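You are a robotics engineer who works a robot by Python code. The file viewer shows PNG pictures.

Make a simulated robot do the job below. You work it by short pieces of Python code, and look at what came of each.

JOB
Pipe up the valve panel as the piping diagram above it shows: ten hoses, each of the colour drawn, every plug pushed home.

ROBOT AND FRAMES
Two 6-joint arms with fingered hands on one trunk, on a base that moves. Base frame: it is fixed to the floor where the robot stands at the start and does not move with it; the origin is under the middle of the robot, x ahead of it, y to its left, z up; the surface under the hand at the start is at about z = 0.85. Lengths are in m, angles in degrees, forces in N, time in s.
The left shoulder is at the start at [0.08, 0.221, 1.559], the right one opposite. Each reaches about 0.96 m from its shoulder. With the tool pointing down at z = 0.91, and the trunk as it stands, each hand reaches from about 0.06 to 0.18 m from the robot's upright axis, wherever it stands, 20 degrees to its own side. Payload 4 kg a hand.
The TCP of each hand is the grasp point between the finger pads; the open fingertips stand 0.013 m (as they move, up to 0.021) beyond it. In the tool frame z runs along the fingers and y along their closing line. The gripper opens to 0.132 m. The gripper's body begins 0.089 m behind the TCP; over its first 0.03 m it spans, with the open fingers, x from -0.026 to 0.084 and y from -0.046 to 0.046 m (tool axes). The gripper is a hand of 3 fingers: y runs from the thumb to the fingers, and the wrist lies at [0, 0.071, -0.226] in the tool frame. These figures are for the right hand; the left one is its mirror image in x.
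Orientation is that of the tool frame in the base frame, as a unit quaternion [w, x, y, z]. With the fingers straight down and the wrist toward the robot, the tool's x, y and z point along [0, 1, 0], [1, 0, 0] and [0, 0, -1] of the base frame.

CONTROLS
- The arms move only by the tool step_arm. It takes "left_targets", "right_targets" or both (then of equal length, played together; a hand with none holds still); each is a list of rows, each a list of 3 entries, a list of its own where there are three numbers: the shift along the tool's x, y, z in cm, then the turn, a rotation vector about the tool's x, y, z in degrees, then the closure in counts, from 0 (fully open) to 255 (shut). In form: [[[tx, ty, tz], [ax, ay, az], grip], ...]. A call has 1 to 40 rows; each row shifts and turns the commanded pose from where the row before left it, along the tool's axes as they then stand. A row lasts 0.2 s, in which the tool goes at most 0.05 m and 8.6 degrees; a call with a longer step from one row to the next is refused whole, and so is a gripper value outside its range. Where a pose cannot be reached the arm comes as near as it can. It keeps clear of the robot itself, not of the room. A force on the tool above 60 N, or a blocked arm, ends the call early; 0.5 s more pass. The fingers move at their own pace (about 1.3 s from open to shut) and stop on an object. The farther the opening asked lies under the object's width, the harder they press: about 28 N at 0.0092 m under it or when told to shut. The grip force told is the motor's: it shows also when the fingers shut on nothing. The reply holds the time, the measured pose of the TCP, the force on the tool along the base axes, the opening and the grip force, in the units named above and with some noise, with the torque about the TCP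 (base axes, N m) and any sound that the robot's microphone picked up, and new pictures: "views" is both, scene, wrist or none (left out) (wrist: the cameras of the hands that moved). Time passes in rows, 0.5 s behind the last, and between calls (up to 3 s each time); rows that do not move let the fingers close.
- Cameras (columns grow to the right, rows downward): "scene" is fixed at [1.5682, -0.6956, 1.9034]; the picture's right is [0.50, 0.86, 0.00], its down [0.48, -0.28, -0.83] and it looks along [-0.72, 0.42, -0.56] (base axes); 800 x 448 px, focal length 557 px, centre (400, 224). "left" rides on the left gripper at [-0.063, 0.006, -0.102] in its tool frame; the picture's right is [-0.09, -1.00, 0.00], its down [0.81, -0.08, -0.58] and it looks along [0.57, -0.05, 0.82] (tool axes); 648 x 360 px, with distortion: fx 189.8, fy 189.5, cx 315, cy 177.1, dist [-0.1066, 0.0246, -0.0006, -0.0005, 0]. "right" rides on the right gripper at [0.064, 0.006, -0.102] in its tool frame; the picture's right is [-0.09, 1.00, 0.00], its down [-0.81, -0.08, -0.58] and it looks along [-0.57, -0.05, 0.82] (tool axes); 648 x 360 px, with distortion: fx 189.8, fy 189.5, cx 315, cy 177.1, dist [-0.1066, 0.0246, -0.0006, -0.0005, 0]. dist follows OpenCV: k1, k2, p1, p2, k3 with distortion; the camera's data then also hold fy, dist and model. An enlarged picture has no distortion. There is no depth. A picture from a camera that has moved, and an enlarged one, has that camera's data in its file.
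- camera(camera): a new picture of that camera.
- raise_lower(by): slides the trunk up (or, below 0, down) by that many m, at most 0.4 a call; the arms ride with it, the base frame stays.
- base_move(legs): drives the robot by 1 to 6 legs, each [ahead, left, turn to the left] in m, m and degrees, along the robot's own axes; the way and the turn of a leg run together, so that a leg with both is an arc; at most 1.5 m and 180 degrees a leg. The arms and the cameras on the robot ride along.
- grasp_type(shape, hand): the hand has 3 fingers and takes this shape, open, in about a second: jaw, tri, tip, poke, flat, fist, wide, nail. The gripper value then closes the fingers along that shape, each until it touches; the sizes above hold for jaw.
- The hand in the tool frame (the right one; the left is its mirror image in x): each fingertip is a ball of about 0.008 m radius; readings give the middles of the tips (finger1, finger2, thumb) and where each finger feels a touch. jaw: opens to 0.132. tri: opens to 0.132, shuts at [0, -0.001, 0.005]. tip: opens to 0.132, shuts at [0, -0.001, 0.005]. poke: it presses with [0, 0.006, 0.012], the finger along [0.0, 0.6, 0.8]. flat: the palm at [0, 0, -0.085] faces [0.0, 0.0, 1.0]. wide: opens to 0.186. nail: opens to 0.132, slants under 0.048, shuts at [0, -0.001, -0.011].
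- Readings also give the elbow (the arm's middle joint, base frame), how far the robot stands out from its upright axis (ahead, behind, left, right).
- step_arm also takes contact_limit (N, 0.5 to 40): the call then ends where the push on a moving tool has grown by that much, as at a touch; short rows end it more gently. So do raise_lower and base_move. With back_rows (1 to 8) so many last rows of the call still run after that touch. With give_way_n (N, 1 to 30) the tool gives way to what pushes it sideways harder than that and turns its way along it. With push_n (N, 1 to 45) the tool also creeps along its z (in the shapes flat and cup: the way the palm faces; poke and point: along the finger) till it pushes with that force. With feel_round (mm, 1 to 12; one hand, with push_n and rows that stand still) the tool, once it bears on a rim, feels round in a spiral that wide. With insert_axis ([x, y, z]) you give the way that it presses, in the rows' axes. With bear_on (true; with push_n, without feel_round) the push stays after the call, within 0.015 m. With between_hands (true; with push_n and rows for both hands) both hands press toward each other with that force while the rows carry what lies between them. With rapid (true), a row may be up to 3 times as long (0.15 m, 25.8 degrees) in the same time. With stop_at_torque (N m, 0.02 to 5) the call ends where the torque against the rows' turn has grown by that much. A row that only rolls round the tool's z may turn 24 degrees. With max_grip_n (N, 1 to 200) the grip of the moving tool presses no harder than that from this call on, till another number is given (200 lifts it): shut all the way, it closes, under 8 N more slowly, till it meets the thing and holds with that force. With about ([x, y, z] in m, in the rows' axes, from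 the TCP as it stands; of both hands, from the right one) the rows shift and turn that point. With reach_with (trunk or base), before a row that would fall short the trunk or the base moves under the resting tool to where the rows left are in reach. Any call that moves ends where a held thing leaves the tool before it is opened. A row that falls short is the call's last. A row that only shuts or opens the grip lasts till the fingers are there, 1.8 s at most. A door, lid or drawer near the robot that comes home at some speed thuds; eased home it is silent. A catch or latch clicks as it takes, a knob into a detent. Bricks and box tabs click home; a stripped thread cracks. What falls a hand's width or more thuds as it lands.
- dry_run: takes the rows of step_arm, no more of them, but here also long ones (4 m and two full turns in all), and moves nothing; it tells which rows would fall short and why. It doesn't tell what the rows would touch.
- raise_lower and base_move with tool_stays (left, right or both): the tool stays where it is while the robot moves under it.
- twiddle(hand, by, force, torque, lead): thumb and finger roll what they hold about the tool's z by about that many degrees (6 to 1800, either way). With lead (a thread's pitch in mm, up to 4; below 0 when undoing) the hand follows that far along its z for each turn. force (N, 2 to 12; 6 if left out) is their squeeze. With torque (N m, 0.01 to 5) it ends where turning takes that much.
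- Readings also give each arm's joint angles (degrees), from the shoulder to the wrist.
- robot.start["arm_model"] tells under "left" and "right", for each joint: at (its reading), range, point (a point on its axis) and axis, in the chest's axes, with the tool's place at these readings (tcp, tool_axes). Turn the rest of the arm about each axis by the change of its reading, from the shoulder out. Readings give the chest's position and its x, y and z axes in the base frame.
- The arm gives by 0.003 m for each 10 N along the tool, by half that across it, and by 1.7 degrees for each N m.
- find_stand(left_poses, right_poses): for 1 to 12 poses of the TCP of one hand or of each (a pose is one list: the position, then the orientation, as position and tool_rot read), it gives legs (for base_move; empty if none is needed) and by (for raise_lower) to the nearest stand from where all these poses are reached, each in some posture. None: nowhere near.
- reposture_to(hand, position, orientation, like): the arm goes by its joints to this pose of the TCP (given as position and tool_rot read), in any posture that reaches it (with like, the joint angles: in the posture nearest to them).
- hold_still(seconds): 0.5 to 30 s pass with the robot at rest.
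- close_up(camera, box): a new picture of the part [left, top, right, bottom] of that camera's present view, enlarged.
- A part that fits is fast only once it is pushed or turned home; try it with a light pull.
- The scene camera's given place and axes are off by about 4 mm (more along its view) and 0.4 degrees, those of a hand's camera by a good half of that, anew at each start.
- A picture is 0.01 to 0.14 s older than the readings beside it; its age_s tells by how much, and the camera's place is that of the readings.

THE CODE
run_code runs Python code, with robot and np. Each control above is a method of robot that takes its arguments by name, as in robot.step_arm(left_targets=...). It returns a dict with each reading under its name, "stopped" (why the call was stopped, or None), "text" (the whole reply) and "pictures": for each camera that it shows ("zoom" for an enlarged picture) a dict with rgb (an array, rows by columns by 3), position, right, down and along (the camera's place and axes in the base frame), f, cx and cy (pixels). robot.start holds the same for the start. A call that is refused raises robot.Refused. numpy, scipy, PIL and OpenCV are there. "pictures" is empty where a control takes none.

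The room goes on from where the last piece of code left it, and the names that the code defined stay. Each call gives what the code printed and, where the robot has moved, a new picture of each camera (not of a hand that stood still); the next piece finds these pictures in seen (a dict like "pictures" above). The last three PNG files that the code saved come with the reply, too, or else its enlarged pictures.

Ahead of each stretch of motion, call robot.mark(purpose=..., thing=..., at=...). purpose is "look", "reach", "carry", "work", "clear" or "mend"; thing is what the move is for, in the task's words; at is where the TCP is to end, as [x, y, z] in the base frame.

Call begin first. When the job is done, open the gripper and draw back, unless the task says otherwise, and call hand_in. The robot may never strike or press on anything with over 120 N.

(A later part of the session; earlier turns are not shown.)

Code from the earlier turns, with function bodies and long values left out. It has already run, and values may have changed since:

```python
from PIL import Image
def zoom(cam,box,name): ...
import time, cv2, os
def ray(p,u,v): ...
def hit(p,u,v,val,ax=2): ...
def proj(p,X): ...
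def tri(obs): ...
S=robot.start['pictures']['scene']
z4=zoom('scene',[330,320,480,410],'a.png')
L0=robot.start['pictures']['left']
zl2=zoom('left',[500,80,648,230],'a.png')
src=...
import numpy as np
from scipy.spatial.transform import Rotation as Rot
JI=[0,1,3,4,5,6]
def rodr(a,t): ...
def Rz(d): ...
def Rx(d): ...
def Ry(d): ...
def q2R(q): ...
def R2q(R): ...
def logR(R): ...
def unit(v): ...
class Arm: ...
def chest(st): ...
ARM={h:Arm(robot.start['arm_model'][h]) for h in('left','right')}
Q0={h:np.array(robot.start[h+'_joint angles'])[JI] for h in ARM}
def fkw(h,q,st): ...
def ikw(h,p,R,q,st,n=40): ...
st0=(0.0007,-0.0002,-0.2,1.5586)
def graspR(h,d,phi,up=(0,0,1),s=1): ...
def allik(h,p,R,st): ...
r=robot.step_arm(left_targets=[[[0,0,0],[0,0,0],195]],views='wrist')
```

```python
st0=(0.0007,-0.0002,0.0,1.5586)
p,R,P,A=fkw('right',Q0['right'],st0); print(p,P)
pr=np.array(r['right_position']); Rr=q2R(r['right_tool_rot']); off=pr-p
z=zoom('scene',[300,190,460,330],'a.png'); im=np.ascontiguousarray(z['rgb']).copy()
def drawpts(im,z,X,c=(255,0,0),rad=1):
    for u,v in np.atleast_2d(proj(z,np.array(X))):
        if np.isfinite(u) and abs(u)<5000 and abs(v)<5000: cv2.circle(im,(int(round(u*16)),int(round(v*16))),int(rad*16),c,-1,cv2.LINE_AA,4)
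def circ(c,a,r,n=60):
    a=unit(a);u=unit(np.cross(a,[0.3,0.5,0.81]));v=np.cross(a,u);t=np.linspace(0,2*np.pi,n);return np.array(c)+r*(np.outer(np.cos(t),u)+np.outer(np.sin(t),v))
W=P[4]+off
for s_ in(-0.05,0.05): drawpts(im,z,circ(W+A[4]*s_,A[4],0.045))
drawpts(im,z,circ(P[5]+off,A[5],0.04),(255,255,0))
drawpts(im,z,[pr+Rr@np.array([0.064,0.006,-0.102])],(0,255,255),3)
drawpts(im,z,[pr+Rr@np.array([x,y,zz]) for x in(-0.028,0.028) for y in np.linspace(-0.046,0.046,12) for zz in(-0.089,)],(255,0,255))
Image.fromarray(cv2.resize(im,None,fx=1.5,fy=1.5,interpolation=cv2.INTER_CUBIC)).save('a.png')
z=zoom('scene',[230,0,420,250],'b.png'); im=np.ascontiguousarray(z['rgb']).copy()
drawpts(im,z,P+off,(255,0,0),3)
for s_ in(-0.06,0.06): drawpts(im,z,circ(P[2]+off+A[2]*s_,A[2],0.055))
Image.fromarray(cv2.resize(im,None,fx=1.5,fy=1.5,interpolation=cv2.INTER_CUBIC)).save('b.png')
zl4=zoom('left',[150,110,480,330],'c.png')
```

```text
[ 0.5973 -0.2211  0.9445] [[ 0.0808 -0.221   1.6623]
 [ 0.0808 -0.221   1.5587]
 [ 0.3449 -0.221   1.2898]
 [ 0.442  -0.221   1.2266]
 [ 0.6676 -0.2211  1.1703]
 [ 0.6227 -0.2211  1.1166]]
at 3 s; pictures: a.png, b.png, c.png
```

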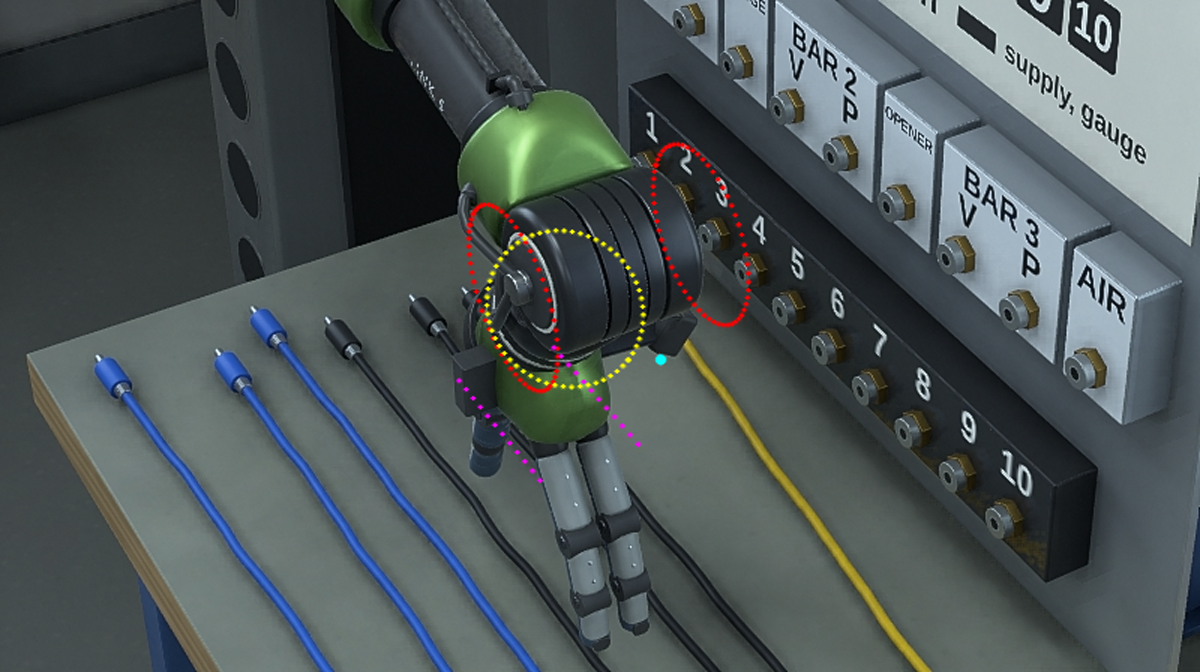

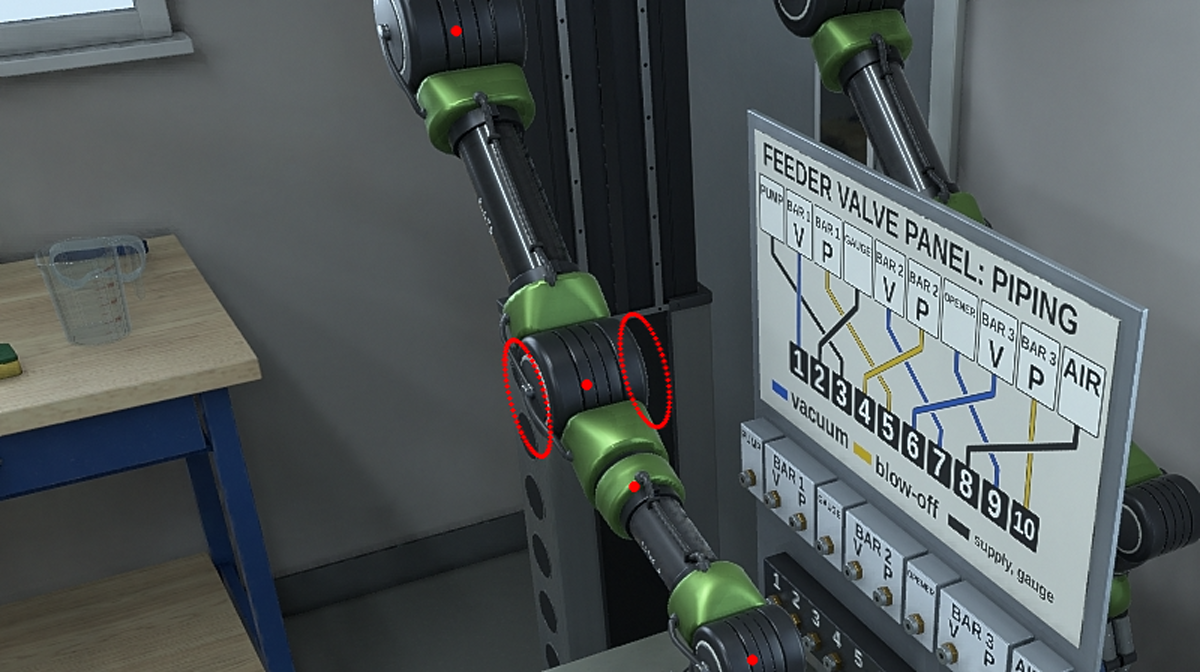

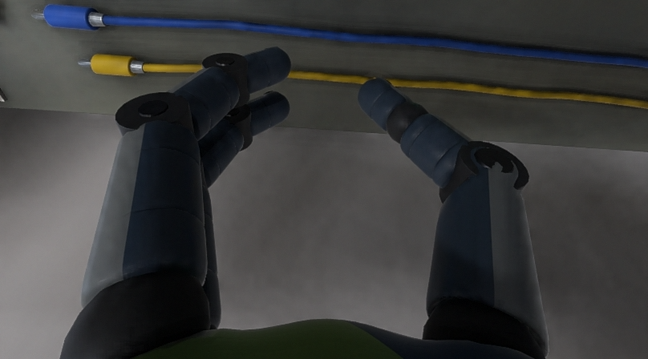

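```python
def totool(z,pos,R):
    t=dict(z); t['position']=R.T@(np.array(z['position'])-pos)
    for k in('right','down','along'): t[k]=R.T@np.array(z[k])
    return t
zt=totool(zl4,np.array(r['left_position']),q2R(r['left_tool_rot']))
print(zt['position'],zt['right'],zt['down'],zt['along'])
for n,p,x in [('pip',(153,107),-0.022),('dip',(222,62),-0.021),('tip',(270,66),-0.012),('tip2',(272,107),0.012),('base',(145,310),-0.012),('tpip',(490,157),-0.011),('tdip',(405,120),0),('ttip',(377,96),0),('tbase',(487,335),0)]: print(n,hit(zt,*p,x,0))
print(proj(zt,np.array(r['left_fingertips'])))
def show(n,h,p,R,st): print(n,[ (np.round(q).astype(int).tolist(),round(ARM[h].margin(q).min())) for q in allik(h,p,R,st) if q[2]>8])
for st in[(0.5,-0.70,90,1.58),(0.5,-0.70,90,1.40),(0.5,-0.70,90,1.25)]:
  print(st)
  for n,h,p,R in [('pickR','right',(0.765,-0.12,0.86),graspR('right',(1,0,0),20,s=-1)),('pickR','right',(0.765,-0.33,0.86),graspR('right',(1,0,0),20,s=-1)),
     ('upR','right',(0.70,-0.013,1.078),graspR('right',(0,1,0),20,s=-1)),('loL','left',(0.617,-0.013,0.94),graspR('left',(0,1,0),20,(-0.7,0,0.7),s=-1))]:
    show(n,h,p,R,st)
```

```text
[-0.0626  0.005  -0.1016] [-0.0923 -0.9957 -0.0013] [ 0.8146 -0.0747 -0.5751] [ 0.5726 -0.0542  0.8181]
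pip [-0.022   0.0409 -0.0489]
dip [-0.021   0.0332 -0.0218]
tip [-0.012   0.0209 -0.0045]
tip2 [0.012  0.0214 0.0017]
base [-0.012   0.0268 -0.0853]
tpip [-0.011  -0.0468 -0.0463]
tdip [ 0.     -0.0327 -0.017 ]
ttip [ 0.     -0.0243 -0.0011]
tbase [ 0.     -0.0321 -0.0836]
[[266.7403  55.0713]
 [267.0082 101.5385]
 [376.5528  90.445 ]]
(0.5, -0.7, 90, 1.58)
pickR []
pickR [([-5, 1, 72, -13, -116, 11], -1), ([-5, 1, 72, 167, 116, -169], -3)]
upR [([-10, 25, 76, -43, -90, -77], 25), ([-10, 25, 76, 137, 90, 103], 25)]
loL []
(0.5, -0.7, 90, 1.4)
pickR [([-3, 32, 60, -18, -133, 3], -18), ([-3, 32, 60, 162, 133, -177], -18)]
pickR [([-5, -3, 107, -21, -145, 0], -30), ([-5, -3, 107, 159, 145, 180], -30)]
upR [([-10, 34, 93, -46, -109, -96], 6), ([-10, 34, 93, 134, 109, 84], 6)]
loL [([-24, 33, 68, -3, -86, -52], 29), ([-24, 33, 68, 177, 86, 128], -13)]
(0.5, -0.7, 90, 1.25)
pickR [([-3, 35, 80, -31, -154, -12], -39), ([-3, 35, 80, 149, 154, 168], -39)]
pickR [([-5, 6, 124, -59, -166, -41], -51), ([-5, 6, 124, 121, 166, 139], -51)]
upR [([-10, 49, 95, -52, -120, -110], -5), ([-10, 49, 95, 128, 120, 70], -5)]
loL [([-24, 40, 82, -3, -107, -54], 8), ([-24, 40, 82, 177, 107, 126], -13)]
at 3 s; pictures: none, as the robot has not moved
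```

```python
src2='''
def hand_spheres(h,gap=0.024):
    gy=gap/2+0.008; S=[]
    for x in(-0.012,0.012):
        S+=[(x,gy,0.005,.008),(x,gy+.004,-.008,.0085),(x,gy+.009,-.022,.0105),(x,gy+.013,-.035,.010),(x,gy+.017,-.049,.012),(x,0.033,-.067,.012),(x,.027,-.085,.014)]
    S+=[(0,-gy-.001,.004,.008),(0,-gy-.009,-.018,.011),(0,-gy-.015,-.032,.011),(0,-gy-.022,-.046,.013),(0,-.039,-.065,.013),(0,-.032,-.084,.015)]
    S+=[(0,.02,-.112,.027),(0,-.02,-.112,.027),(0,0,-.135,.035),(-.033,0,-.135,.016),(0,.012,-.155,.042),(0,.03,-.178,.042),(.070,.006,-.110,.017),(.05,.008,-.13,.011)]
    S=np.array(S)
    if h=='left': S[:,0]*=-1
    return S
HS={h:hand_spheres(h) for h in('left','right')}
def spheres(h,q,st):
    p,R,P,A=fkw(h,q,st); S=HS[h]
    C=[S[:,:3]@R.T+p]; r=[S[:,3]]
    ex=[(P[4]+A[4]*.012,.045),(P[4]-A[4]*.012,.045)]
    for t,rr in((.8,.046),(.6,.036),(.4,.036),(.2,.036),(0,.048)): ex.append((P[3]+(P[4]-P[3])*t,rr))
    ex+=[((P[2]+P[3])/2,.052),(P[2]+A[2]*.015,.06),(P[2]-A[2]*.015,.06)]
    for t in(.2,.4,.6,.8): ex.append((P[1]+(P[2]-P[1])*t,.05))
    ex.append((P[1],.07))
    C.append(np.array([e[0] for e in ex])); r.append(np.array([e[1] for e in ex]))
    return np.vstack(C),np.concatenate(r)
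def boxdist(C,B):
    d=np.maximum(B[None,:,0::2]-C[:,None,:],C[:,None,:]-B[None,:,1::2])
    return np.linalg.norm(np.maximum(d,0),axis=2)+np.minimum(d.max(2),0)
def envclear(h,q,st,skip_tips=True):
    C,r=spheres(h,q,st); B=np.array(list(ENV.values())); D=boxdist(C,B)-r[:,None]
    if skip_tips: D[[0,1,7,8,14]]+=0.012
    i,j=np.unravel_index(D.argmin(),D.shape); return D[i,j],int(i),list(ENV)[j]
def selfclear(ql,qr,st):
    C1,r1=spheres('left',ql,st);C2,r2=spheres('right',qr,st)
    return (np.linalg.norm(C1[:,None]-C2[None],axis=2)-r1[:,None]-r2[None]).min()
def trunkclear(h,q,st):
    C,r=spheres(h,q,st); C=(C-np.array([st[0],st[1],0]))@Rz(st[2])
    return (boxdist(C[:-5],np.array([[-0.25,0.05,-0.16,0.16,0,2.0]]))[:,0]-r[:-5]).min()
def plug_in_tool(h,s,phi=20,h0=0.0005,back=0.002):
    # frame of the plug: x along the stem, z up from the table; gives tool rotation and TCP in it (origin: middle of the body)
    sg=(1 if h=='right' else -1)*s     # tool x points along +d if sg>0
    Rr=0.0165; hf=h0+0.024*np.sin(np.radians(phi)); side=-sg  # fingers on this side (plug y)
    lr=np.sqrt(Rr**2-h0**2); lf=np.sqrt(Rr**2-hf**2); al=np.sqrt(0.024**2-(hf-h0)**2-(lr-lf)**2)/2
    Fr=np.array([-al,side*lr,h0]);Ff=np.array([al,side*lf,hf]); x=unit(Ff-Fr); M=(Fr+Ff)/2
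    T=np.array([0,-side*lr,h0]); T[0]=M[0]-((T[1]-M[1])*x[1]+(T[2]-M[2])*x[2])/x[0]
    x=x*sg; y=unit(M-T); z=np.cross(x,y); L=np.linalg.norm(M-T)
    R=np.stack([x,y,z],1)@Rx(-np.degrees(0.001/L))
    tcp=(M+T)/2-R@np.array([0,-0.0005,0.0045])-np.array([back,0,0])
    return R,tcp
def plugframe(d,up=(0,0,1)):
    d=unit(d);up=np.array(up,float);up=unit(up-d*(up@d));return np.stack([d,np.cross(up,d),up],1)
def toolpose(G,c,d,up=(0,0,1)):
    F=plugframe(d,up); return np.array(c)+F@G[1],F@G[0]
def upv(rho): return (-np.sin(np.radians(rho)),0,np.cos(np.radians(rho)))
'''
open('kin2.py','w').write(src2); exec(src2)
XU=0.2505+0.0563*np.arange(10); XL=0.308+0.0441*np.arange(10)
ENV=dict(table=[0.18,1.6,-0.385,0.31,0.80,0.85],panel=[0.188,0.804,0.043,0.053,0.85,1.468],blocks=[0.222,0.777,0.015,0.044,1.047,1.127],manif=[0.282,0.73,0.012,0.044,0.906,0.975],
  card=[0.85,1.4,0.11,0.35,0.85,1.15],wheel=[0.885,1.2,-0.27,0.06,0.85,0.89])
for n,x in(('brA',0.272),('brB',0.745)):
    for k in range(4): ENV[n+str(k)]=[x-0.006,x+0.006,0.05,0.2-0.036*k,0.85,0.85+0.08*(k+1)]
for i in range(10):
    ENV['U%d'%i]=[XU[i]-.009,XU[i]+.009,-0.002,0.016,1.069,1.087]; ENV['L%d'%i]=[XL[i]-.009,XL[i]+.009,-0.003,0.016,0.931,0.949]
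GL=plug_in_tool('left',-1); GR=plug_in_tool('right',1); print(GL,GR)
def best(h,p,R,st,seed):
    q,ok=ikw(h,p,R,seed,st)
    if not ok or q[2]<2: return None
    return q
sL=[0,30,50,0,-80,0]
def evalstand(st,items,verbose=False):
    worst=1e9
    for n,h,(p,R) in items:
        b=None
        for seed in([0,30,50,30,-70,-60],[0,30,50,-30,-70,60]):
            q=best(h,p,R,st,seed)
            if q is None: continue
            m=ARM[h].margin(q); m[2]-=10; sc=min(m.min(),abs(q[4])-10)
            if b is None or sc>b[0]: b=(sc,q)
            if sc>15: break
        if b is None:
            if verbose: print(n,'none'); continue
            return -99
        if verbose: print(n,np.round(b[1]),round(b[0]),envclear(h,b[1],st),round(trunkclear(h,b[1],st),3))
        worst=min(worst,b[0])
    return worst
def items_for(lo,up,ya,rho):
    return [('pickL','left',toolpose(GL,(0.26,ya,0.8585),(-1,0,0))),('pickR','right',toolpose(GR,(0.77,ya,0.8585),(1,0,0))),
      ('lo','left',toolpose(GL,(XL[lo],-0.015,0.94),(0,1,0),upv(rho))),('up','right',toolpose(GR,(XU[up],-0.015,1.078),(0,1,0),upv(10)))]
its=items_for(7,9,-0.114,80)+items_for(8,6,-0.24,55)+items_for(5,7,-0.34,80)
res=[]
t=time.time()
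for x,y in[(-0.05,-0.2),(-0.08,-0.35),(-0.05,-0.5),(0.03,-0.6),(0.15,-0.66),(0.3,-0.68),(0.45,-0.62)]:
  for hd in(0,20,40,60):
    for z in(1.3,1.43,1.56): res.append((round(evalstand((x,y,hd,z),its)),x,y,hd,z))
res.sort(reverse=True); print(res[:12],time.time()-t)
evalstand(res[0][1:],its,True)
zb=zoom('scene',[270,290,400,448],'a.png')
```

```text
(array([[ 0.934 ,  0.0516,  0.3535],
       [ 0.1032, -0.9863, -0.1289],
       [ 0.342 ,  0.1569, -0.9265]]), array([-0.0046,  0.0007,  0.0068])) (array([[ 0.934 ,  0.0516,  0.3535],
       [ 0.1032, -0.9863, -0.1289],
       [ 0.342 ,  0.1569, -0.9265]]), array([-0.0046,  0.0007,  0.0068]))
[(-7, 0.45, -0.62, 60, 1.56), (-17, 0.45, -0.62, 40, 1.43), (-20, 0.45, -0.62, 60, 1.43), (-22, 0.3, -0.68, 60, 1.43), (-25, -0.05, -0.2, 40, 1.43), (-28, -0.05, -0.2, 20, 1.3), (-34, 0.15, -0.66, 60, 1.3), (-36, -0.05, -0.2, 40, 1.3), (-37, 0.45, -0.62, 40, 1.3), (-42, 0.45, -0.62, 60, 1.3), (-44, 0.3, -0.68, 60, 1.3), (-99, 0.45, -0.62, 40, 1.56)] 1.1829686164855957
pickL [  23.    0.   79.  -11. -114.   17.] 1 (np.float64(0.01229842588973806), 14, 'table') 0.035
pickR [ -29.   26.   43.  -22.  -38. -179.] -7 (np.float64(0.012299521773024066), 14, 'table') 0.138
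lo [ 14.   3.  64.  54. -49. -82.] 39 (np.float64(0.013560445783389144), 2, 'L6') 0.05
up [-22.  32.  72.  25. -92.  73.] 23 (np.float64(0.013032510965454101), 7, 'U9') 0.177
pickL [  20.  -19.   97.   -9. -113.   21.] 2 (np.float64(0.01229847081237134), 14, 'table') -0.042
pickR [-29.   2.  77. -18. -47. 176.] -4 (np.float64(0.012299681051877395), 14, 'table') 0.012
lo [ -0.   4.  78.  13. -59. -46.] 49 (np.float64(0.014207433947513944), 15, 'L7') 0.045
up [-39.  32.  72.  20. -86.  88.] 29 (np.float64(0.01300656947835631), 7, 'U6') 0.14
pickL [  13.  -32.  105.   -5. -108.   28.] 7 (np.float64(0.012309322207601277), 14, 'table') -0.053
pickR [-28. -13.  92. -18. -47. 175.] -3 (np.float64(0.012300424269508389), 14, 'table') 0.01
lo [ 28.   1.  66.  54. -60. -91.] 50 (np.float64(0.013577230906320974), 2, 'L4') 0.042
up [-34.  31.  74.  22. -88.  83.] 27 (np.float64(0.013006194646098963), 7, 'U7') 0.15
at 3 s; pictures: a.png
```

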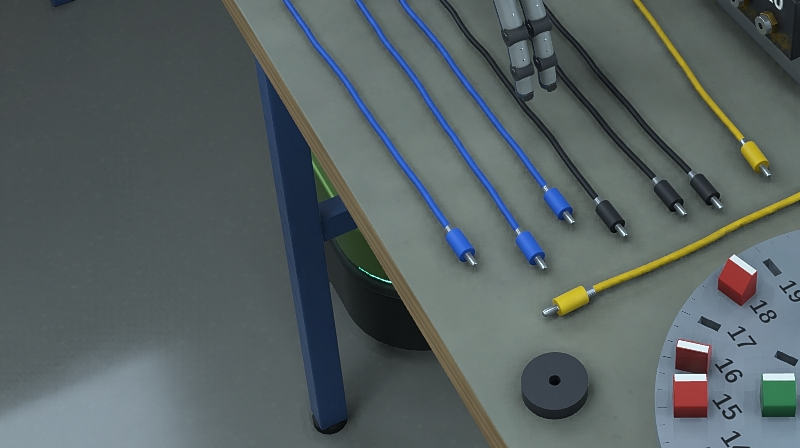

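```python
def aik(h,p,R,st):
    """closed form: both wrist branches, elbow as at the start"""
    a=ARM[h]; c,C=chest(st); p=C.T@(np.array(p)-c); R=C.T@R
    w=p+R@(a.R.T@(a.p[4]-a.tcp)); sh=a.p[1]; d=w-sh
    az=np.arctan2(d[1],d[0]); rr=np.hypot(d[0],d[1]); D=np.hypot(rr,d[2])
    u=a.p[2]-a.p[1]; f=a.p[4]-a.p[2]; L1=np.linalg.norm(u);L2=np.linalg.norm(f)
    if D>L1+L2-0.002 or D<abs(L1-L2)+0.01: return []
    el=np.arccos((D*D-L1*L1-L2*L2)/(2*L1*L2)); pu=np.arctan2(d[2],rr)-np.arctan2(L2*np.sin(el),L1+L2*np.cos(el))
    pu0=np.arctan2(u[2],u[0]); el0=np.arctan2(f[2],f[0])-pu0
    q=a.q0.copy(); q[0]=np.degrees(az)*np.sign(a.a[0][2]); q[1]+=np.degrees(pu-pu0); q[2]+=np.degrees(el-el0)
    R3=rodr(a.a[0],np.radians(q[0]-a.q0[0]))@rodr(a.a[1],np.radians(q[1]-a.q0[1]))@rodr(a.a[2],np.radians(q[2]-a.q0[2]))
    M=R3.T@R@a.R.T@rodr(a.a[4],np.radians(a.q0[4]))   # = rot(a5,q5) rot(a6,q6) rot(a7',q7)
    e1=a.a[3]; e2=unit(a.a[4]-e1*(e1@a.a[4])); B=np.stack([e1,e2,np.cross(e1,e2)],1); N=B.T@M@B
    sg=np.sign(e1@rodr(a.a[4],-np.radians(a.q0[4]))@a.a[5])
    b=np.arccos(np.clip(N[0,0],-1,1)); al=np.arctan2(N[1,0],-N[2,0]); ga=np.arctan2(N[0,1],N[0,2])
    out=[]
    for A_,B_,G_ in((al+np.pi,-b,ga+np.pi),(al,b,ga)):
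        qq=q.copy(); qq[3:]=(np.degrees([A_,B_,sg*G_])+180)%360-180; out.append(qq)
    return out
for h in ARM:
    q=np.array([10,20,60,30,-70,40.]); p,R,_,_=fkw(h,q,st0); print(aik(h,p,R,st0))
def score(h,q):
    m=ARM[h].margin(q); return min(m[0],m[1],m[2]-15,m[3],m[4],m[5],abs(q[4])-12)
def standscore(st,items,br):
    w=1e9
    for n,h,(p,R) in items:
        s=aik(h,p,R,st)
        if not s: return -99
        w=min(w,score(h,s[br[h]]))
        if w<-5: return w
    return w
def baseok(x,y):
    dx=max(0.18-x,0);dy=max(-0.385-y,0,y-0.31)
    return np.hypot(dx,dy)>=0.17 and np.hypot(x-0.241,y+0.327)>0.35 and np.hypot(x-0.241,y-0.26)>0.35
def search(items,brs,xs=np.arange(-0.3,0.8,0.07),ys=np.arange(-0.9,-0.05,0.07),hs=range(-15,121,15),zs=(1.25,1.35,1.45,1.56),top=5):
    res=[]
    for x in xs:
      for y in ys:
        if not baseok(x,y): continue
        for hd in hs:
          for z in zs:
            for br in brs:
                s=standscore((x,y,hd,z),items,br)
                if s>-5: res.append((round(s,1),(round(float(x),2),round(float(y),2),hd,z),br))
    res.sort(key=lambda a:-a[0]); return res[:top]
GLp=plug_in_tool('left',1); GRm=plug_in_tool('right',-1)
def items_for(lo,up,ya,rho,gl=GL,gr=GR):
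    return [('pickL','left',toolpose(gl,(0.26,ya,0.8585),(-1,0,0))),('pickR','right',toolpose(gr,(0.77,ya,0.8585),(1,0,0))),
      ('lo','left',toolpose(gl,(XL[lo],-0.015,0.94),(0,1,0),upv(rho))),('up','right',toolpose(gr,(XU[up],-0.015,1.078),(0,1,0),upv(10)))]
brs=[dict(left=a,right=b) for a in(0,1) for b in(0,1)]
t=time.time()
for args in[(8,6,-0.24,55),(5,7,-0.34,80)]:
    print('C',args); [print(r_) for r_ in search(items_for(*args),brs,top=3)]
    print('B+',args); [print(r_) for r_ in search(items_for(*args[:3],52,gl=GLp),brs,top=3)]
print(time.time()-t)
```

```text
[array([  9.9627,  19.9982,  60.0027,  29.9963, -69.9803,  40.0351]), array([   9.9627,   19.9982,   60.0027, -150.0037,   69.9803, -139.9649])]
[array([  9.98  ,  19.995 ,  59.9909,  30.0006, -69.9803,  40.0117]), array([   9.98  ,   19.995 ,   59.9909, -149.9994,   69.9803, -139.9883])]
C (8, 6, -0.24, 55)
(np.float64(17.8), (0.68, -0.62, 60, 1.56), {'left': 0, 'right': 0})
(np.float64(17.4), (0.75, -0.62, 75, 1.56), {'left': 0, 'right': 0})
(np.float64(14.8), (0.75, -0.69, 90, 1.56), {'left': 0, 'right': 0})
B+ (8, 6, -0.24, 55)
(np.float64(31.0), (0.75, -0.62, 90, 1.56), {'left': 0, 'right': 0})
(np.float64(28.3), (0.68, -0.62, 90, 1.56), {'left': 0, 'right': 0})
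(np.float64(26.7), (0.68, -0.62, 75, 1.56), {'left': 0, 'right': 0})
C (5, 7, -0.34, 80)
(np.float64(24.1), (0.68, -0.62, 60, 1.56), {'left': 0, 'right': 0})
(np.float64(19.9), (0.61, -0.62, 60, 1.56), {'left': 0, 'right': 0})
(np.float64(19.4), (0.68, -0.62, 75, 1.56), {'left': 0, 'right': 0})
B+ (5, 7, -0.34, 80)
(np.float64(24.6), (0.61, -0.62, 75, 1.56), {'left': 0, 'right': 0})
(np.float64(24.1), (0.68, -0.62, 90, 1.56), {'left': 0, 'right': 0})
(np.float64(22.6), (0.26, -0.69, 60, 1.56), {'left': 0, 'right': 0})
9.377896070480347
at 3 s; pictures: none, as the robot has not moved
```

```python
src3='''
from scipy.interpolate import CubicSpline, PchipInterpolator
from scipy.spatial.transform import Slerp
STATE={}
def upd(r):
    for k,v in r.items():
        if k not in('pictures','text'): STATE[k]=v
    return r
def cur(h): return np.array(STATE[h+'_position'],float),q2R(STATE[h+'_tool_rot'])
def curq(h): return np.array(STATE[h+'_joint angles'],float)[JI]
def curst():
    c=np.array(STATE['chest position']); a=STATE['chest axes'][0]; hd=np.degrees(np.arctan2(a[1],a[0]))
    o=c-Rz(hd)@np.array([0.0057,0,0]); return (o[0],o[1],hd,o[2])
GRIP={'left':0,'right':0}
def g_of(gap): return int(round(255*(1-gap/0.1335)))
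def nearq(h,p,R,st,q0,br=None):
    s=aik(h,p,R,st)
    if not s: return None
    if br is not None: return s[br]
    return min(s,key=lambda q:np.abs(q-q0)[3:].sum())
def dense(h,wps,st,start=None,q0=None):
    """wps: list of (p,R,mode); mode 'l' straight, 'j' by the joints. Dense list of poses, corners rounded later."""
    p,R=start if start is not None else cur(h); q=curq(h) if q0 is None else q0; out=[(p,R)]
    for w in wps:
        p2,R2=np.array(w[0],float),w[1]; mode=w[2] if len(w)>2 else 'l'
        n=int(max(np.linalg.norm(p2-p)/0.004,np.degrees(np.linalg.norm(logR(R2@R.T)))/0.7,2))
        qa=nearq(h,p,R,st,q); qb=nearq(h,p2,R2,st,q if qa is None else qa,0 if mode=='j' else None)
        if mode=='j':
            if qa is None or qb is None: raise ValueError('out of reach')
            for t in np.linspace(0,1,n+1)[1:-1]: out.append(fkw(h,qa+(qb-qa)*t,st)[:2])
        else:
            rv=logR(R2@R.T)
            for t in np.linspace(0,1,n+1)[1:-1]: out.append((p+(p2-p)*t,Rot.from_rotvec(rv*t).as_matrix()@R))
        out.append((p2,R2)); p,R=p2,R2; q=qb if qb is not None else q
    return out
def timed(D,v=0.036,w=6.5,n=None,blend=0.7):
    P=np.array([d[0] for d in D]); Q=Rot.from_matrix([d[1] for d in D])
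    ds=np.maximum(np.linalg.norm(np.diff(P,axis=0),axis=1)/v,np.degrees((Q[1:]*Q[:-1].inv()).magnitude())/w)+1e-9
    s=np.r_[0,np.cumsum(ds)]; L=s[-1]
    if n is None: n=int(np.ceil(L+min(2.0,L*1.5+0.5)))
    k=(np.arange(n)+0.5); vel=np.minimum(1,np.minimum(k,n-k)/2.0); u=np.r_[0,np.cumsum(vel)]; u=u/u[-1]*L
    sl=Slerp(s,Q); out=[]
    for ui in u[1:]:
        hw=min(blend,ui,L-ui); uu=np.clip(ui+np.linspace(-hw,hw,7),0,L)
        out.append((np.stack([np.interp(uu,s,P[:,i]) for i in range(3)],1).mean(0),sl(uu).mean().as_matrix()))
    return out
def torows(start,poses,grips):
    p,R=start; rows=[]
    for (p2,R2),g in zip(poses,grips):
        rows.append([(R.T@(p2-p)*100).round(4).tolist(),np.degrees(logR(R.T@R2)).round(4).tolist(),int(round(g))]); p,R=p2,R2
    return rows
def plan(left=None,right=None,gl=None,gr=None,v=0.036,w=6.5,st=None,start=None,q0=None,quiet=False,blend=0.7):
    st=st or curst(); W={h:x for h,x in(('left',left),('right',right)) if x is not None}; G={'left':gl,'right':gr}
    start=start or {}; q0=q0 or {}
    S={h:start.get(h) or cur(h) for h in ARM}; Qs={h:q0.get(h,curq(h)) for h in ARM}
    D={h:dense(h,W[h],st,S[h],Qs[h]) for h in W}
    n=max(len(timed(D[h],v,w)) for h in W); T={h:timed(D[h],v,w,n,blend) for h in W}
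    rows={h:torows(S[h],T[h],[GRIP[h] if G[h] is None else G[h]]*n) for h in W}
    rep={h:dict(margin=(999,),env=(9,),trunk=9,jump=0) for h in W}; sc=(9,0); QQ={h:[] for h in W}
    for i in range(n):
        for h in W:
            q=nearq(h,*T[h][i],st,Qs[h]); R_=rep[h]
            if q is None: R_['margin']=(-999,i,'reach'); continue
            R_['jump']=max(R_['jump'],round(float(np.abs(q-Qs[h]).max()))); Qs[h]=q; QQ[h].append(q); m=ARM[h].margin(q)
            if m.min()<R_['margin'][0]: R_['margin']=(round(float(m.min()),1),i,'J%d'%m.argmin())
            e=envclear(h,q,st)
            if e[0]<R_['env'][0]: R_['env']=(round(float(e[0]),3),i,e[1],e[2])
            R_['trunk']=min(R_['trunk'],round(float(trunkclear(h,q,st)),3))
        c=selfclear(Qs['left'],Qs['right'],st)
        if c<sc[0]: sc=(round(float(c),3),i)
    if not quiet:
        for h in W: print(h,n,'rows',rep[h],'end',np.round(Qs[h]))
        print('arm-arm',sc)
    return dict(rows=rows,poses=T,q=Qs,rep=rep,sc=sc,n=n,QQ=QQ,end={h:T[h][-1] if h in T else S[h] for h in ARM})
def brief(r,hs=('left','right')):
    for h in hs:
        if h+'_position' in r:
            print(h,r[h+'_position'],'F',r.get(h+'_mean force',r[h+'_contact_force']),'M',r[h+'_moment'],'gap',r[h+'_finger_gap'],'grip',r[h+'_grasp_force'],'q',r[h+'_joint angles'])
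    known=('clock','left_','right_','trunk travel','robot x','stands out','chest ','left joints allow','right joints allow')
    ex=[l for l in r['text'].split('\\n') if not l.startswith(known) or 'touch' in l]
    print('t',r.get('clock'),'stopped',r['stopped'],'st',np.round(curst(),3),ex)
def run(pl,views='none',show=True,**kw):
    rows=pl['rows']; n=len(next(iter(rows.values())))
    for a in range(0,n,40):
        r=upd(robot.step_arm(**{h+'_targets':rows[h][a:a+40] for h in rows},views=views if a+40>=n else 'none',**kw))
        for h in rows: GRIP[h]=rows[h][min(a+39,n-1)][2]
        if r['stopped']: break
    if show: brief(r,tuple(rows))
    return r
'''
open('kin3.py','w').write(src3); exec(src3)
upd(robot.start); upd(r); GRIP['left']=195
print(curst())
for n,p in dict(tip=(336,243),front=(326,241),rear=(277,240),ferr=(263,238),b4tip=(369,188)).items(): print(n,hit(zl2,*p,0.8585))
c=np.array([0.256,0.2655,0.8585]); d=(-1,0,0)
p,R=toolpose(GL,c,d)
pl=plan(left=[(p+[0.10,0.0,0.10],Rz(-20)@R,'l'),(p+[0.012,0,0.05],R,'l')])
print([np.round(q) for q in pl['QQ']['left']][::3])
print(robot.dry_run(left_targets=pl['rows']['left'])['text'])
```

```text
(np.float64(0.0007000000000000001), np.float64(-0.0003), np.float64(0.0), np.float64(1.5586))
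tip [0.2439 0.264  0.8585]
front [0.251  0.2632 0.8585]
rear [0.2797 0.2651 0.8585]
ferr [0.2889 0.2646 0.8585]
b4tip [0.2613 0.2295 0.8585]
left 17 rows {'margin': (-13.4, 7, 'J4'), 'env': (0.017, 16, 17, 'brA0'), 'trunk': -0.031, 'jump': 8} end [  17.  -15.  103.   28. -111.   89.]
arm-arm (0.268, 0)
[array([   0.,   39.,   37.,    1., -116.,    2.]), array([   1.,   26.,   59.,    8., -125.,   22.]), array([   3.,   16.,   75.,   16., -128.,   44.]), array([   5.,    7.,   88.,   23., -127.,   65.]), array([   9.,   -3.,   99.,   26., -123.,   82.]), array([  17.,  -14.,  102.,   28., -112.,   89.])]
left hand would fall short: row 1, 2, 3, 4, 5, 6, 7, 8, 9, 10, 11, 12, 17 (row 1: joint 5 at its end (1 is at the shoulder); short by 0.004 m and 1.0 degrees; another posture of the arm reaches the last pose; with reach_with the robot looks for a place from which the rows are in reach)
left fingertips at the last pose, as now bent (base frame): [[0.279, 0.291, 0.911], [0.256, 0.288, 0.919], [0.27, 0.241, 0.909]]
at 3 s; pictures: scene
```

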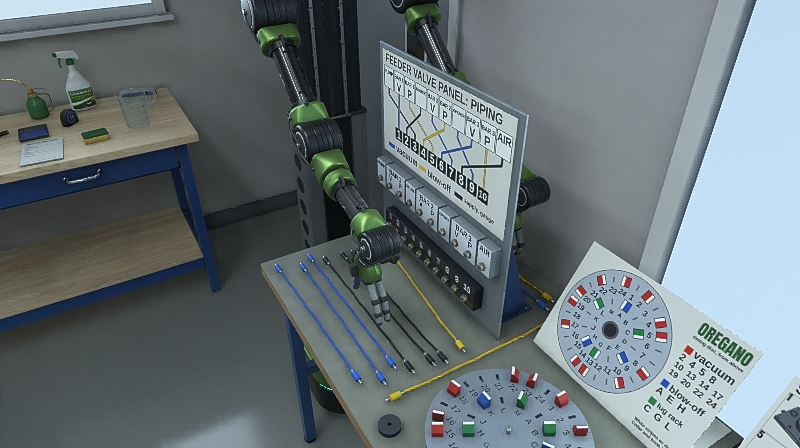

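```python
c=np.array([0.2655,0.2645,0.8585]); p,R=toolpose(GL,c,d)
print(np.round(aik('left',p,R,curst())[0]))
qm=np.array([6,14,68,22,-109,50.]); pm,Rm,_,_=fkw('left',qm,curst()); print(pm)
pl=plan(left=[(pm,Rm,'j'),(p+[0.008,0.003,0.055],R,'j')],gl=g_of(0.028))
print(np.array([t[0] for t in pl['poses']['left']])[::2])
print(robot.dry_run(left_targets=pl['rows']['left'])['text'])
```

```text
[  17.  -14.   93.   27. -103.   85.]
[0.4933 0.2438 0.8884]
left 18 rows {'margin': (1.2, 0, 'J4'), 'env': (0.023, 17, 16, 'brA0'), 'trunk': -0.03, 'jump': 6} end [  18.  -14.  103.   28. -112.   89.]
arm-arm (0.268, 0)
[[0.5992 0.2218 0.9391]
 [0.5854 0.2299 0.9218]
 [0.5639 0.2377 0.9062]
 [0.5363 0.2426 0.8953]
 [0.5032 0.2442 0.8893]
 [0.4544 0.2568 0.8868]
 [0.3969 0.2685 0.8905]
 [0.3375 0.2716 0.9017]
 [0.2855 0.2675 0.9175]]
every row is in reach
left fingertips at the last pose, as now bent (base frame): [[0.284, 0.293, 0.916], [0.262, 0.29, 0.924], [0.276, 0.243, 0.914]]
at 3 s; pictures: scene
```

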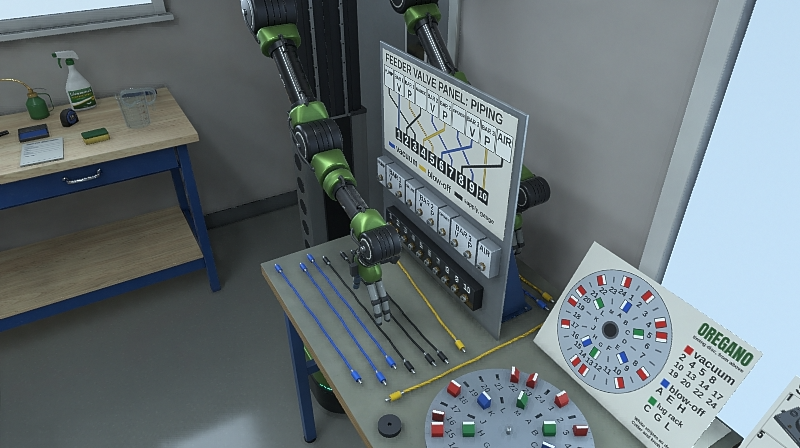

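```python
qm=np.array([6,19,67,22,-110,50.]); pm,Rm,_,_=fkw('left',qm,curst()); print(pm)
pl=plan(left=[(pm,Rm,'j'),(p+[0.006,0.002,0.04],R,'j')],gl=g_of(0.028))
robot.mark(purpose='reach',thing='near plug of the yellow hose behind the panel',at=p.tolist())
r=run(pl); print(pl['end']['left'][0], np.degrees(logR(cur('left')[1]@R.T)))
def hz(h,X,half,name=None):
    """enlarged hand picture round the world point X"""
    P=robot.camera(camera=h)['pictures'][h]; u,v=proj(P,X); H,W=P['rgb'].shape[:2]
    hx=half*W/H; u=np.clip(u,hx,W-hx); v=np.clip(v,half,H-half)
    z=robot.close_up(camera=h,box=[int(u-hx),int(v-half),int(u+hx),int(v+half)])['pictures']['zoom']
    if name: Image.fromarray(z['rgb']).save(name)
    return z
zp=hz('left',c,45,'a.png')
```

```text
[0.5408 0.2489 0.9221]
left 18 rows {'margin': (1.1, 0, 'J4'), 'env': (0.014, 17, 17, 'brA0'), 'trunk': -0.03, 'jump': 6} end [  17.  -14.  100.   28. -109.   88.]
arm-arm (0.269, 0)
left [0.2738, 0.2659, 0.9062] F [1.1, 0.4, -0.4] M [-0.03, 0.02, 0.0] gap 0.0278 grip 0.0 q [17.9, -14.7, 0.0, 101.2, 27.9, -109.7, 87.9]
t 8.0 stopped None st [-0.002  0.     0.     1.559] []
[0.2761 0.2658 0.9053] [-0.1808 -0.0637  0.2069]
at 8 s; pictures: scene, left, a.png
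```

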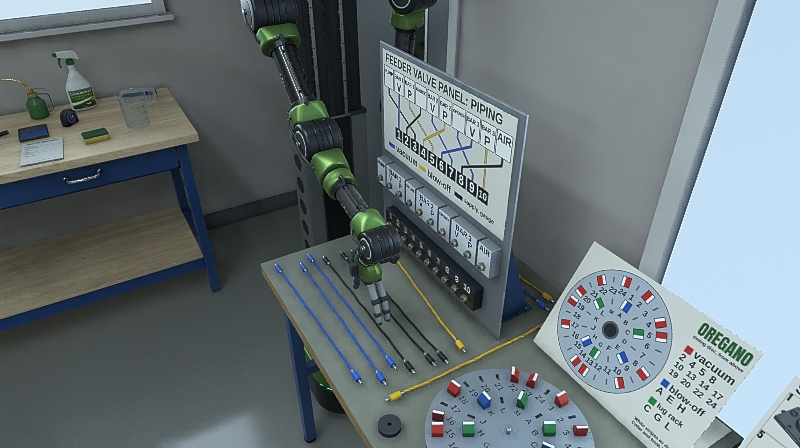

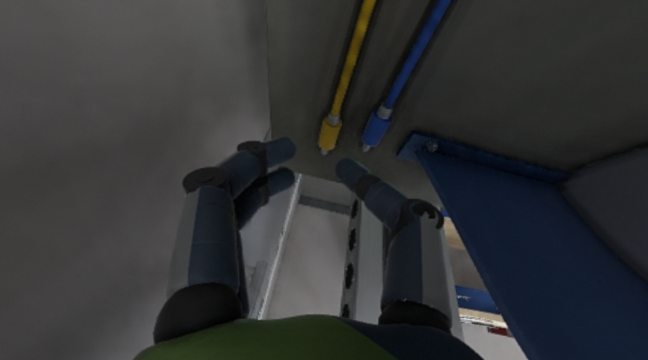

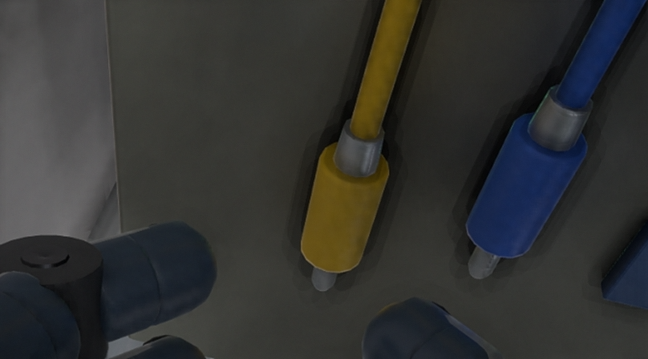

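```python
src4='''
from scipy.optimize import minimize
from scipy.ndimage import map_coordinates, gaussian_filter
PLUG=[[-0.013,0.013,0.0085],[-0.023,-0.013,0.005],[0.013,0.0255,0.003]]
def contour(c,d,cam,parts=None,occ=None,nl=14,nc=28):
    parts=np.array(PLUG if parts is None else parts); d=unit(d); e=np.array(cam)-c; a=e@d; n=e-a*d; D=np.linalg.norm(n); n/=D; m=np.cross(d,n)
    X=[];T=[];Wt=[]
    for k,(s0,s1,r) in enumerate(parts):
        b=np.arccos(min(1,r/D)); w=1. if k==0 else 0.6; n_=nl if k==0 else nl//2
        for sg in(-1,1):
            ss=np.linspace(s0+.001,s1-.001,n_); X.append(c+np.outer(ss,d)+r*(np.cos(b)*n+sg*np.sin(b)*m)); T.append(np.tile(d,(n_,1))); Wt.append(np.full(n_,w))
        for s,out in((s0,-1),(s1,1)):
            if k==2 and out==-1: 
                if a<s: continue
            if k==2 and out==1: continue
            full=(a-s)*out>0 and not(k==1 and out==1)
            n_=nc if k==0 else nc//2
            t=np.linspace(-np.pi,np.pi,n_,endpoint=False)+np.pi/n_ if full else np.linspace(-b,b,n_//2)
            X.append(c+s*d+r*(np.outer(np.cos(t),n)+np.outer(np.sin(t),m))); T.append(-np.outer(np.sin(t),n)+np.outer(np.cos(t),m)); Wt.append(np.full(len(t),w))
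    X=np.vstack(X);T=np.vstack(T);Wt=np.concatenate(Wt)
    V=np.array(cam)-X; V/=np.linalg.norm(V,axis=1)[:,None]
    Y=X[:,None]+V[:,None]*np.arange(0.001,0.04,0.001)[None,:,None]-c; s=Y@d; rr=np.linalg.norm(Y-s[...,None]*d,axis=2); vis=np.ones(len(X),bool)
    for s0,s1,r in list(parts)+[[-0.06,parts[1][0],0.0035]]: vis&=~((s>s0+3e-4)&(s<s1-3e-4)&(rr<r-3e-4)).any(1)
    if occ is not None:
        C,r=occ; E=C[None]-X[:,None]; t=(E*V[:,None]).sum(2); L=np.linalg.norm(np.array(cam)-X,axis=1)[:,None]
        vis&=~((t>-0.002)&(t<L-0.01)&(np.linalg.norm(E-t[...,None]*V[:,None],axis=2)<r[None])).any(1)
    return X,T,Wt*vis
def fingers_occ(hs=('left','right')):
    Cs=[];rs=[]
    for h in hs:
        p,R=cur(h); tips=np.array(STATE[h+'_fingertips'])
        for i,t in enumerate(tips):
            sg=-1 if i==2 else 1
            pts=np.array([t,t+[0,sg*.008,-.025],[t[0],t[1]+sg*(.022 if i==2 else .017),-.048]])
            for a,b,rr in((pts[0],pts[1],.0088),(pts[1],pts[2],.011)):
                for u in np.linspace(0,1,6): Cs.append(p+R@(a+(b-a)*u)); rs.append(rr)
    return np.array(Cs),np.array(rs)
def gradimg(z,sig):
    im=np.sqrt(z['rgb'].astype(float)/255.); L=im.mean(2); ch=np.stack([L,1.5*(im[...,0]-im[...,2]),1.0*(im[...,1]-L)],0)
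    return [(gaussian_filter(c,sig,order=(0,1))*sig,gaussian_filter(c,sig,order=(1,0))*sig) for c in ch]
def edge_score(z,G,X,T,W):
    U=proj(z,X); t=proj(z,X+T*2e-4)-U; t/=np.linalg.norm(t,axis=1)[:,None]+1e-12; co=[U[:,1],U[:,0]]; s=0
    for gx,gy in G: s=s+(map_coordinates(gx,co,order=1)*t[:,1]-map_coordinates(gy,co,order=1)*t[:,0])**2
    return (W*np.tanh(np.sqrt(s)/0.05)).sum()
def fitplug(zs,c,d,free='xyw',occ=None,rng=0.004,ang=6,starts=14,parts=None,prior=0.0):
    """free: letters x,y,z (along stem, side, up in the plug frame), w yaw, p pitch"""
    F=plugframe(d,(0,0,1) if abs(unit(d)[2])<0.9 else (1,0,0)); c=np.array(c,float); ix=['xyzwp'.index(k) for k in free]
    def pose(v):
        f=np.zeros(5); f[ix]=v; return c+F@f[:3]*1e-3, F@unit([1,np.tan(f[3]/30),np.tan(f[4]/30)])
    sc=np.array([rng*1e3]*3+[np.radians(ang)*30]*2)[ix]
    rs=np.random.RandomState(0); cand=[np.zeros(len(ix))]+[rs.uniform(-1,1,len(ix))*sc for _ in range(starts*25)]
    for lev,(mm,keep) in enumerate(((0.7,starts),(0.3,3),(0.16,1))):
        Gs=[gradimg(z,max(0.8,mm*1e-3*z['f']/np.linalg.norm(c-z['position']))) for z in zs]
        cb,db=pose(cand[0]); base=[contour(cb,db,z['position'],parts,occ) for z in zs]
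        def cost(v):
            cc,dd=pose(v); ax=np.cross(db,dd); M=np.eye(3) if np.linalg.norm(ax)<1e-9 else rodr(unit(ax),np.arcsin(min(1,np.linalg.norm(ax))))
            return -sum(edge_score(z,G,(X-cb)@M.T+cc,T@M.T,W) for z,G,(X,T,W) in zip(zs,Gs,base))+prior*((v/sc)**2).sum()
        if lev==0: cand=sorted(cand,key=cost)[:starts//2]
        res=[minimize(cost,v,method='Nelder-Mead',options=dict(xatol=.02,fatol=.02,initial_simplex=np.vstack([v,v+np.eye(len(v))*mm*1.5]))) for v in cand]
        res.sort(key=lambda r_:r_.fun); cand=[r_.x for r_ in res[:keep]]
    cc,dd=pose(cand[0]); return cc,dd,-res[0].fun/sum(b[2].sum() for b in base)
def overlay(z,plugs=(),pts=(),occ=None,parts=None,name=None,k=1.0):
    im=np.ascontiguousarray(z['rgb']).astype(float); im=(255*(im/255)**0.7).astype(np.uint8)
    for c,d in plugs:
        X,T,W=contour(np.array(c),d,z['position'],parts,occ); drawpts(im,z,X[W>0],(255,0,0),1.0)
    for X in pts: drawpts(im,z,X,(0,255,0),1.0)
    if name: Image.fromarray(im).save(name)
    return im
'''
open('kin4.py','w').write(src4); exec(src4)
t=time.time()
c1,d1,s1=fitplug([zp],c,d); print(c1,d1,s1,time.time()-t)
c2,d2,s2=fitplug([zp,zl2],c1,d1,'xyzw'); print(c2,d2,s2)
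c3,d3,s3=fitplug([zp],c1,d1,'xyzw'); print(c3,d3,s3)
for rad in(0.008,0.0085,0.009):
  for L in(0.012,0.013,0.014):
    print(rad,L,fitplug([zp],c1,d1,parts=[[-L,L,rad],[-L-.01,-L,.005],[L,L+.012,.003]],rng=0.001,starts=4))
overlay(zp,[(c1,d1)],name='a.png');
```

```text
[0.2635 0.2606 0.8585] [-0.9991 -0.0431  0.    ] 0.43002217846854346 0.6280117034912109
[0.2646 0.2609 0.8597] [-0.9986 -0.0533  0.    ] 0.4057051105811833
[0.2472 0.2588 0.8428] [-1.      0.0007  0.    ] 0.7436677808614273
0.008 0.012 (array([0.2613, 0.2598, 0.8585]), array([-0.9999, -0.0128,  0.    ]), np.float64(0.5249392303161449))
0.008 0.013 (array([0.2623, 0.2598, 0.8585]), array([-0.9999, -0.0152,  0.    ]), np.float64(0.4790907288167981))
0.008 0.014 (array([0.2633, 0.2598, 0.8585]), array([-1.    ,  0.0014,  0.    ]), np.float64(0.46322122339357225))
0.0085 0.012 (array([0.2616, 0.2586, 0.8585]), array([-1.    , -0.0034,  0.    ]), np.float64(0.47613120985693874))
0.0085 0.013 (array([0.2634, 0.2607, 0.8585]), array([-0.9988, -0.0486,  0.    ]), np.float64(0.4251768308121509))
0.0085 0.014 (array([0.2635, 0.2587, 0.8585]), array([-0.9998, -0.0216,  0.    ]), np.float64(0.43062136616393415))
0.009 0.012 (array([0.2621, 0.2612, 0.8585]), array([-1.   , -0.004,  0.   ]), np.float64(0.4305578259533429))
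0.009 0.013 (array([0.2633, 0.2612, 0.8585]), array([-1.    , -0.0084,  0.    ]), np.float64(0.4005599451816977))
0.009 0.014 (array([0.2637, 0.2612, 0.8585]), array([-1.    , -0.0071,  0.    ]), np.float64(0.38594760228849495))
at 8 s; pictures: a.png
```

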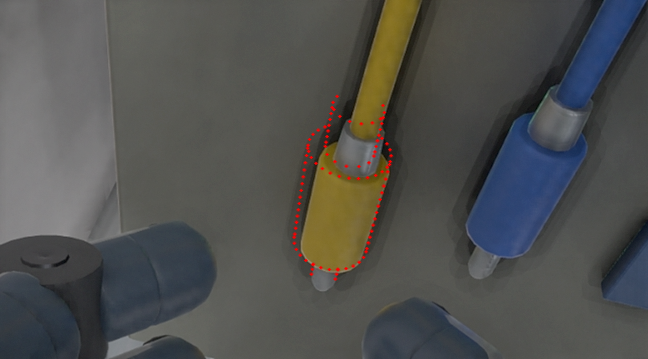

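```python
def mk(L,rad,fl=0.008,fr=0.0045,sl=0.013,sr=0.003): return [[-L,L,rad],[-L-fl,-L,fr],[L,L+sl,sr]]
cy=hit(z4,351,378,0.858); cb=hit(z4,280,285,0.858)
for rad in(0.007,0.0075,0.008,0.0085):
  print(rad,[ (L,round(fitplug([z4],cy,(0,-1,0),parts=mk(L,rad),rng=0.002,starts=4)[2],2),round(fitplug([z4],cb,(1,0,0),parts=mk(L,rad),rng=0.002,starts=4)[2],2)) for L in(0.011,0.012,0.013)])
for rad,L in((0.0075,0.0115),(0.0075,0.012),(0.008,0.012),(0.008,0.013)):
    print(rad,L,fitplug([zp,zl2],[0.260,0.2597,0.856],d1,'xyzw',parts=mk(L,rad),rng=0.003), fitplug([zp],[0.260,0.2597,0.856],d1,'xyzw',parts=mk(L,rad),rng=0.003))
print(tri([(zp,323,284),(zl2,334,243)]), tri([(zp,481,270),(zl2,367,188)]))
print({a:b for a,b in zp.items() if a!='rgb'})
r=upd(robot.camera(camera='left')); print(r['text'])
```

```text
0.007 [(0.011, np.float64(0.74), np.float64(0.78)), (0.012, np.float64(0.8), np.float64(0.85)), (0.013, np.float64(0.86), np.float64(0.88))]
0.0075 [(0.011, np.float64(0.74), np.float64(0.79)), (0.012, np.float64(0.81), np.float64(0.86)), (0.013, np.float64(0.86), np.float64(0.89))]
0.008 [(0.011, np.float64(0.73), np.float64(0.77)), (0.012, np.float64(0.79), np.float64(0.83)), (0.013, np.float64(0.82), np.float64(0.84))]
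0.0085 [(0.011, np.float64(0.61), np.float64(0.65)), (0.012, np.float64(0.65), np.float64(0.66)), (0.013, np.float64(0.65), np.float64(0.62))]
0.0075 0.0115 (array([0.264 , 0.2596, 0.8616]), array([-1.    , -0.0017,  0.    ]), np.float64(0.4938566636150205)) (array([0.2612, 0.2595, 0.8587]), array([-1.    ,  0.0002,  0.    ]), np.float64(0.7497212485925145))
0.0075 0.012 (array([0.2631, 0.2596, 0.8606]), array([-1.    , -0.0041,  0.    ]), np.float64(0.49478211584744025)) (array([0.261 , 0.2594, 0.8579]), array([-1.    ,  0.0001,  0.    ]), np.float64(0.7774149892726443))
0.008 0.012 (array([0.2527, 0.2591, 0.8495]), array([-1.    ,  0.0015,  0.    ]), np.float64(0.46093605332690407)) (array([0.2555, 0.2592, 0.8521]), array([-1.    , -0.0018,  0.    ]), np.float64(0.7203471687135876))
0.008 0.013 (array([0.2535, 0.259 , 0.8495]), array([-1.    ,  0.0001,  0.    ]), np.float64(0.49253141620267377)) (array([0.2543, 0.2591, 0.8506]), array([-1.    , -0.0001,  0.    ]), np.float64(0.7681858511983325))
(array([0.2421, 0.2618, 0.8601]), [0.003880707732944842, 0.003880707732944749]) (array([0.2576, 0.228 , 0.8592]), [0.003601262391951235, 0.0036012623919512354])
{'position': array([0.3683, 0.2648, 0.9806]), 'right': array([ 0.1421, -0.973 , -0.1819]), 'down': array([-0.5569, -0.2305,  0.798 ]), 'along': array([-0.8183, -0.0121, -0.5746]), 'f': 718.4, 'cx': 286.5, 'cy': 374.7, 'age_s': 0.015}
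taken
at 8 s; pictures: none, as the robot has not moved
```

```python
def ballcirc(z,X,r=0.008,n=40):
    return circ(X,np.array(z['position'])-X,r,n)
zf=zoom('left',[235,125,385,210],'a.png'); print(zf['position'])
pL,RL=cur('left'); print(pL+RL@np.array([-0.063,0.006,-0.102]), STATE['left_fingertips'])
CAM0={'left':dict(position=np.array([-0.0633,0.0057,-0.102]))}
for k in range(4):
    P=robot.camera(camera='left')['pictures']['left']; print(P['position'],P['right'],P['along'])
zt=totool(zf,pL,RL); print(zt['position'],zt['right'],zt['down'],zt['along'])
im=overlay(zf,pts=[ballcirc(zf,pL+RL@np.array(t)) for t in STATE['left_fingertips']],name='a.png')
zg=zoom('right',[150,100,500,230],'b.png'); pR,RR=cur('right')
im=overlay(zg,pts=[ballcirc(zg,pR+RR@np.array(t)) for t in STATE['right_fingertips']],name='b.png')
zg=zoom('scene',[360,295,405,330],'c.png')
im=overlay(zg,pts=[ballcirc(zg,pR+RR@np.array(t)) for t in STATE['right_fingertips']],name='c.png')
```

```text
[0.3683 0.2648 0.9806]
[0.3683 0.2657 0.9802] [[-0.0117, 0.0205, 0.0047], [0.0122, 0.0211, 0.0045], [-0.0003, -0.0221, 0.0037]]
[0.3683 0.2648 0.9806] [ 0.1421 -0.973  -0.1819] [-0.8183 -0.0121 -0.5746]
[0.3683 0.2648 0.9806] [ 0.1421 -0.973  -0.1819] [-0.8183 -0.0121 -0.5746]
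[0.3683 0.2648 0.9806] [ 0.1421 -0.973  -0.1819] [-0.8183 -0.0121 -0.5746]
[0.3683 0.2648 0.9806] [ 0.1421 -0.973  -0.1819] [-0.8183 -0.0121 -0.5746]
[-0.0628  0.0051 -0.1025] [-0.0921 -0.9957 -0.0028] [ 0.8168 -0.0739 -0.5722] [ 0.5695 -0.055   0.8201]
at 8 s; pictures: a.png, b.png, c.png
```

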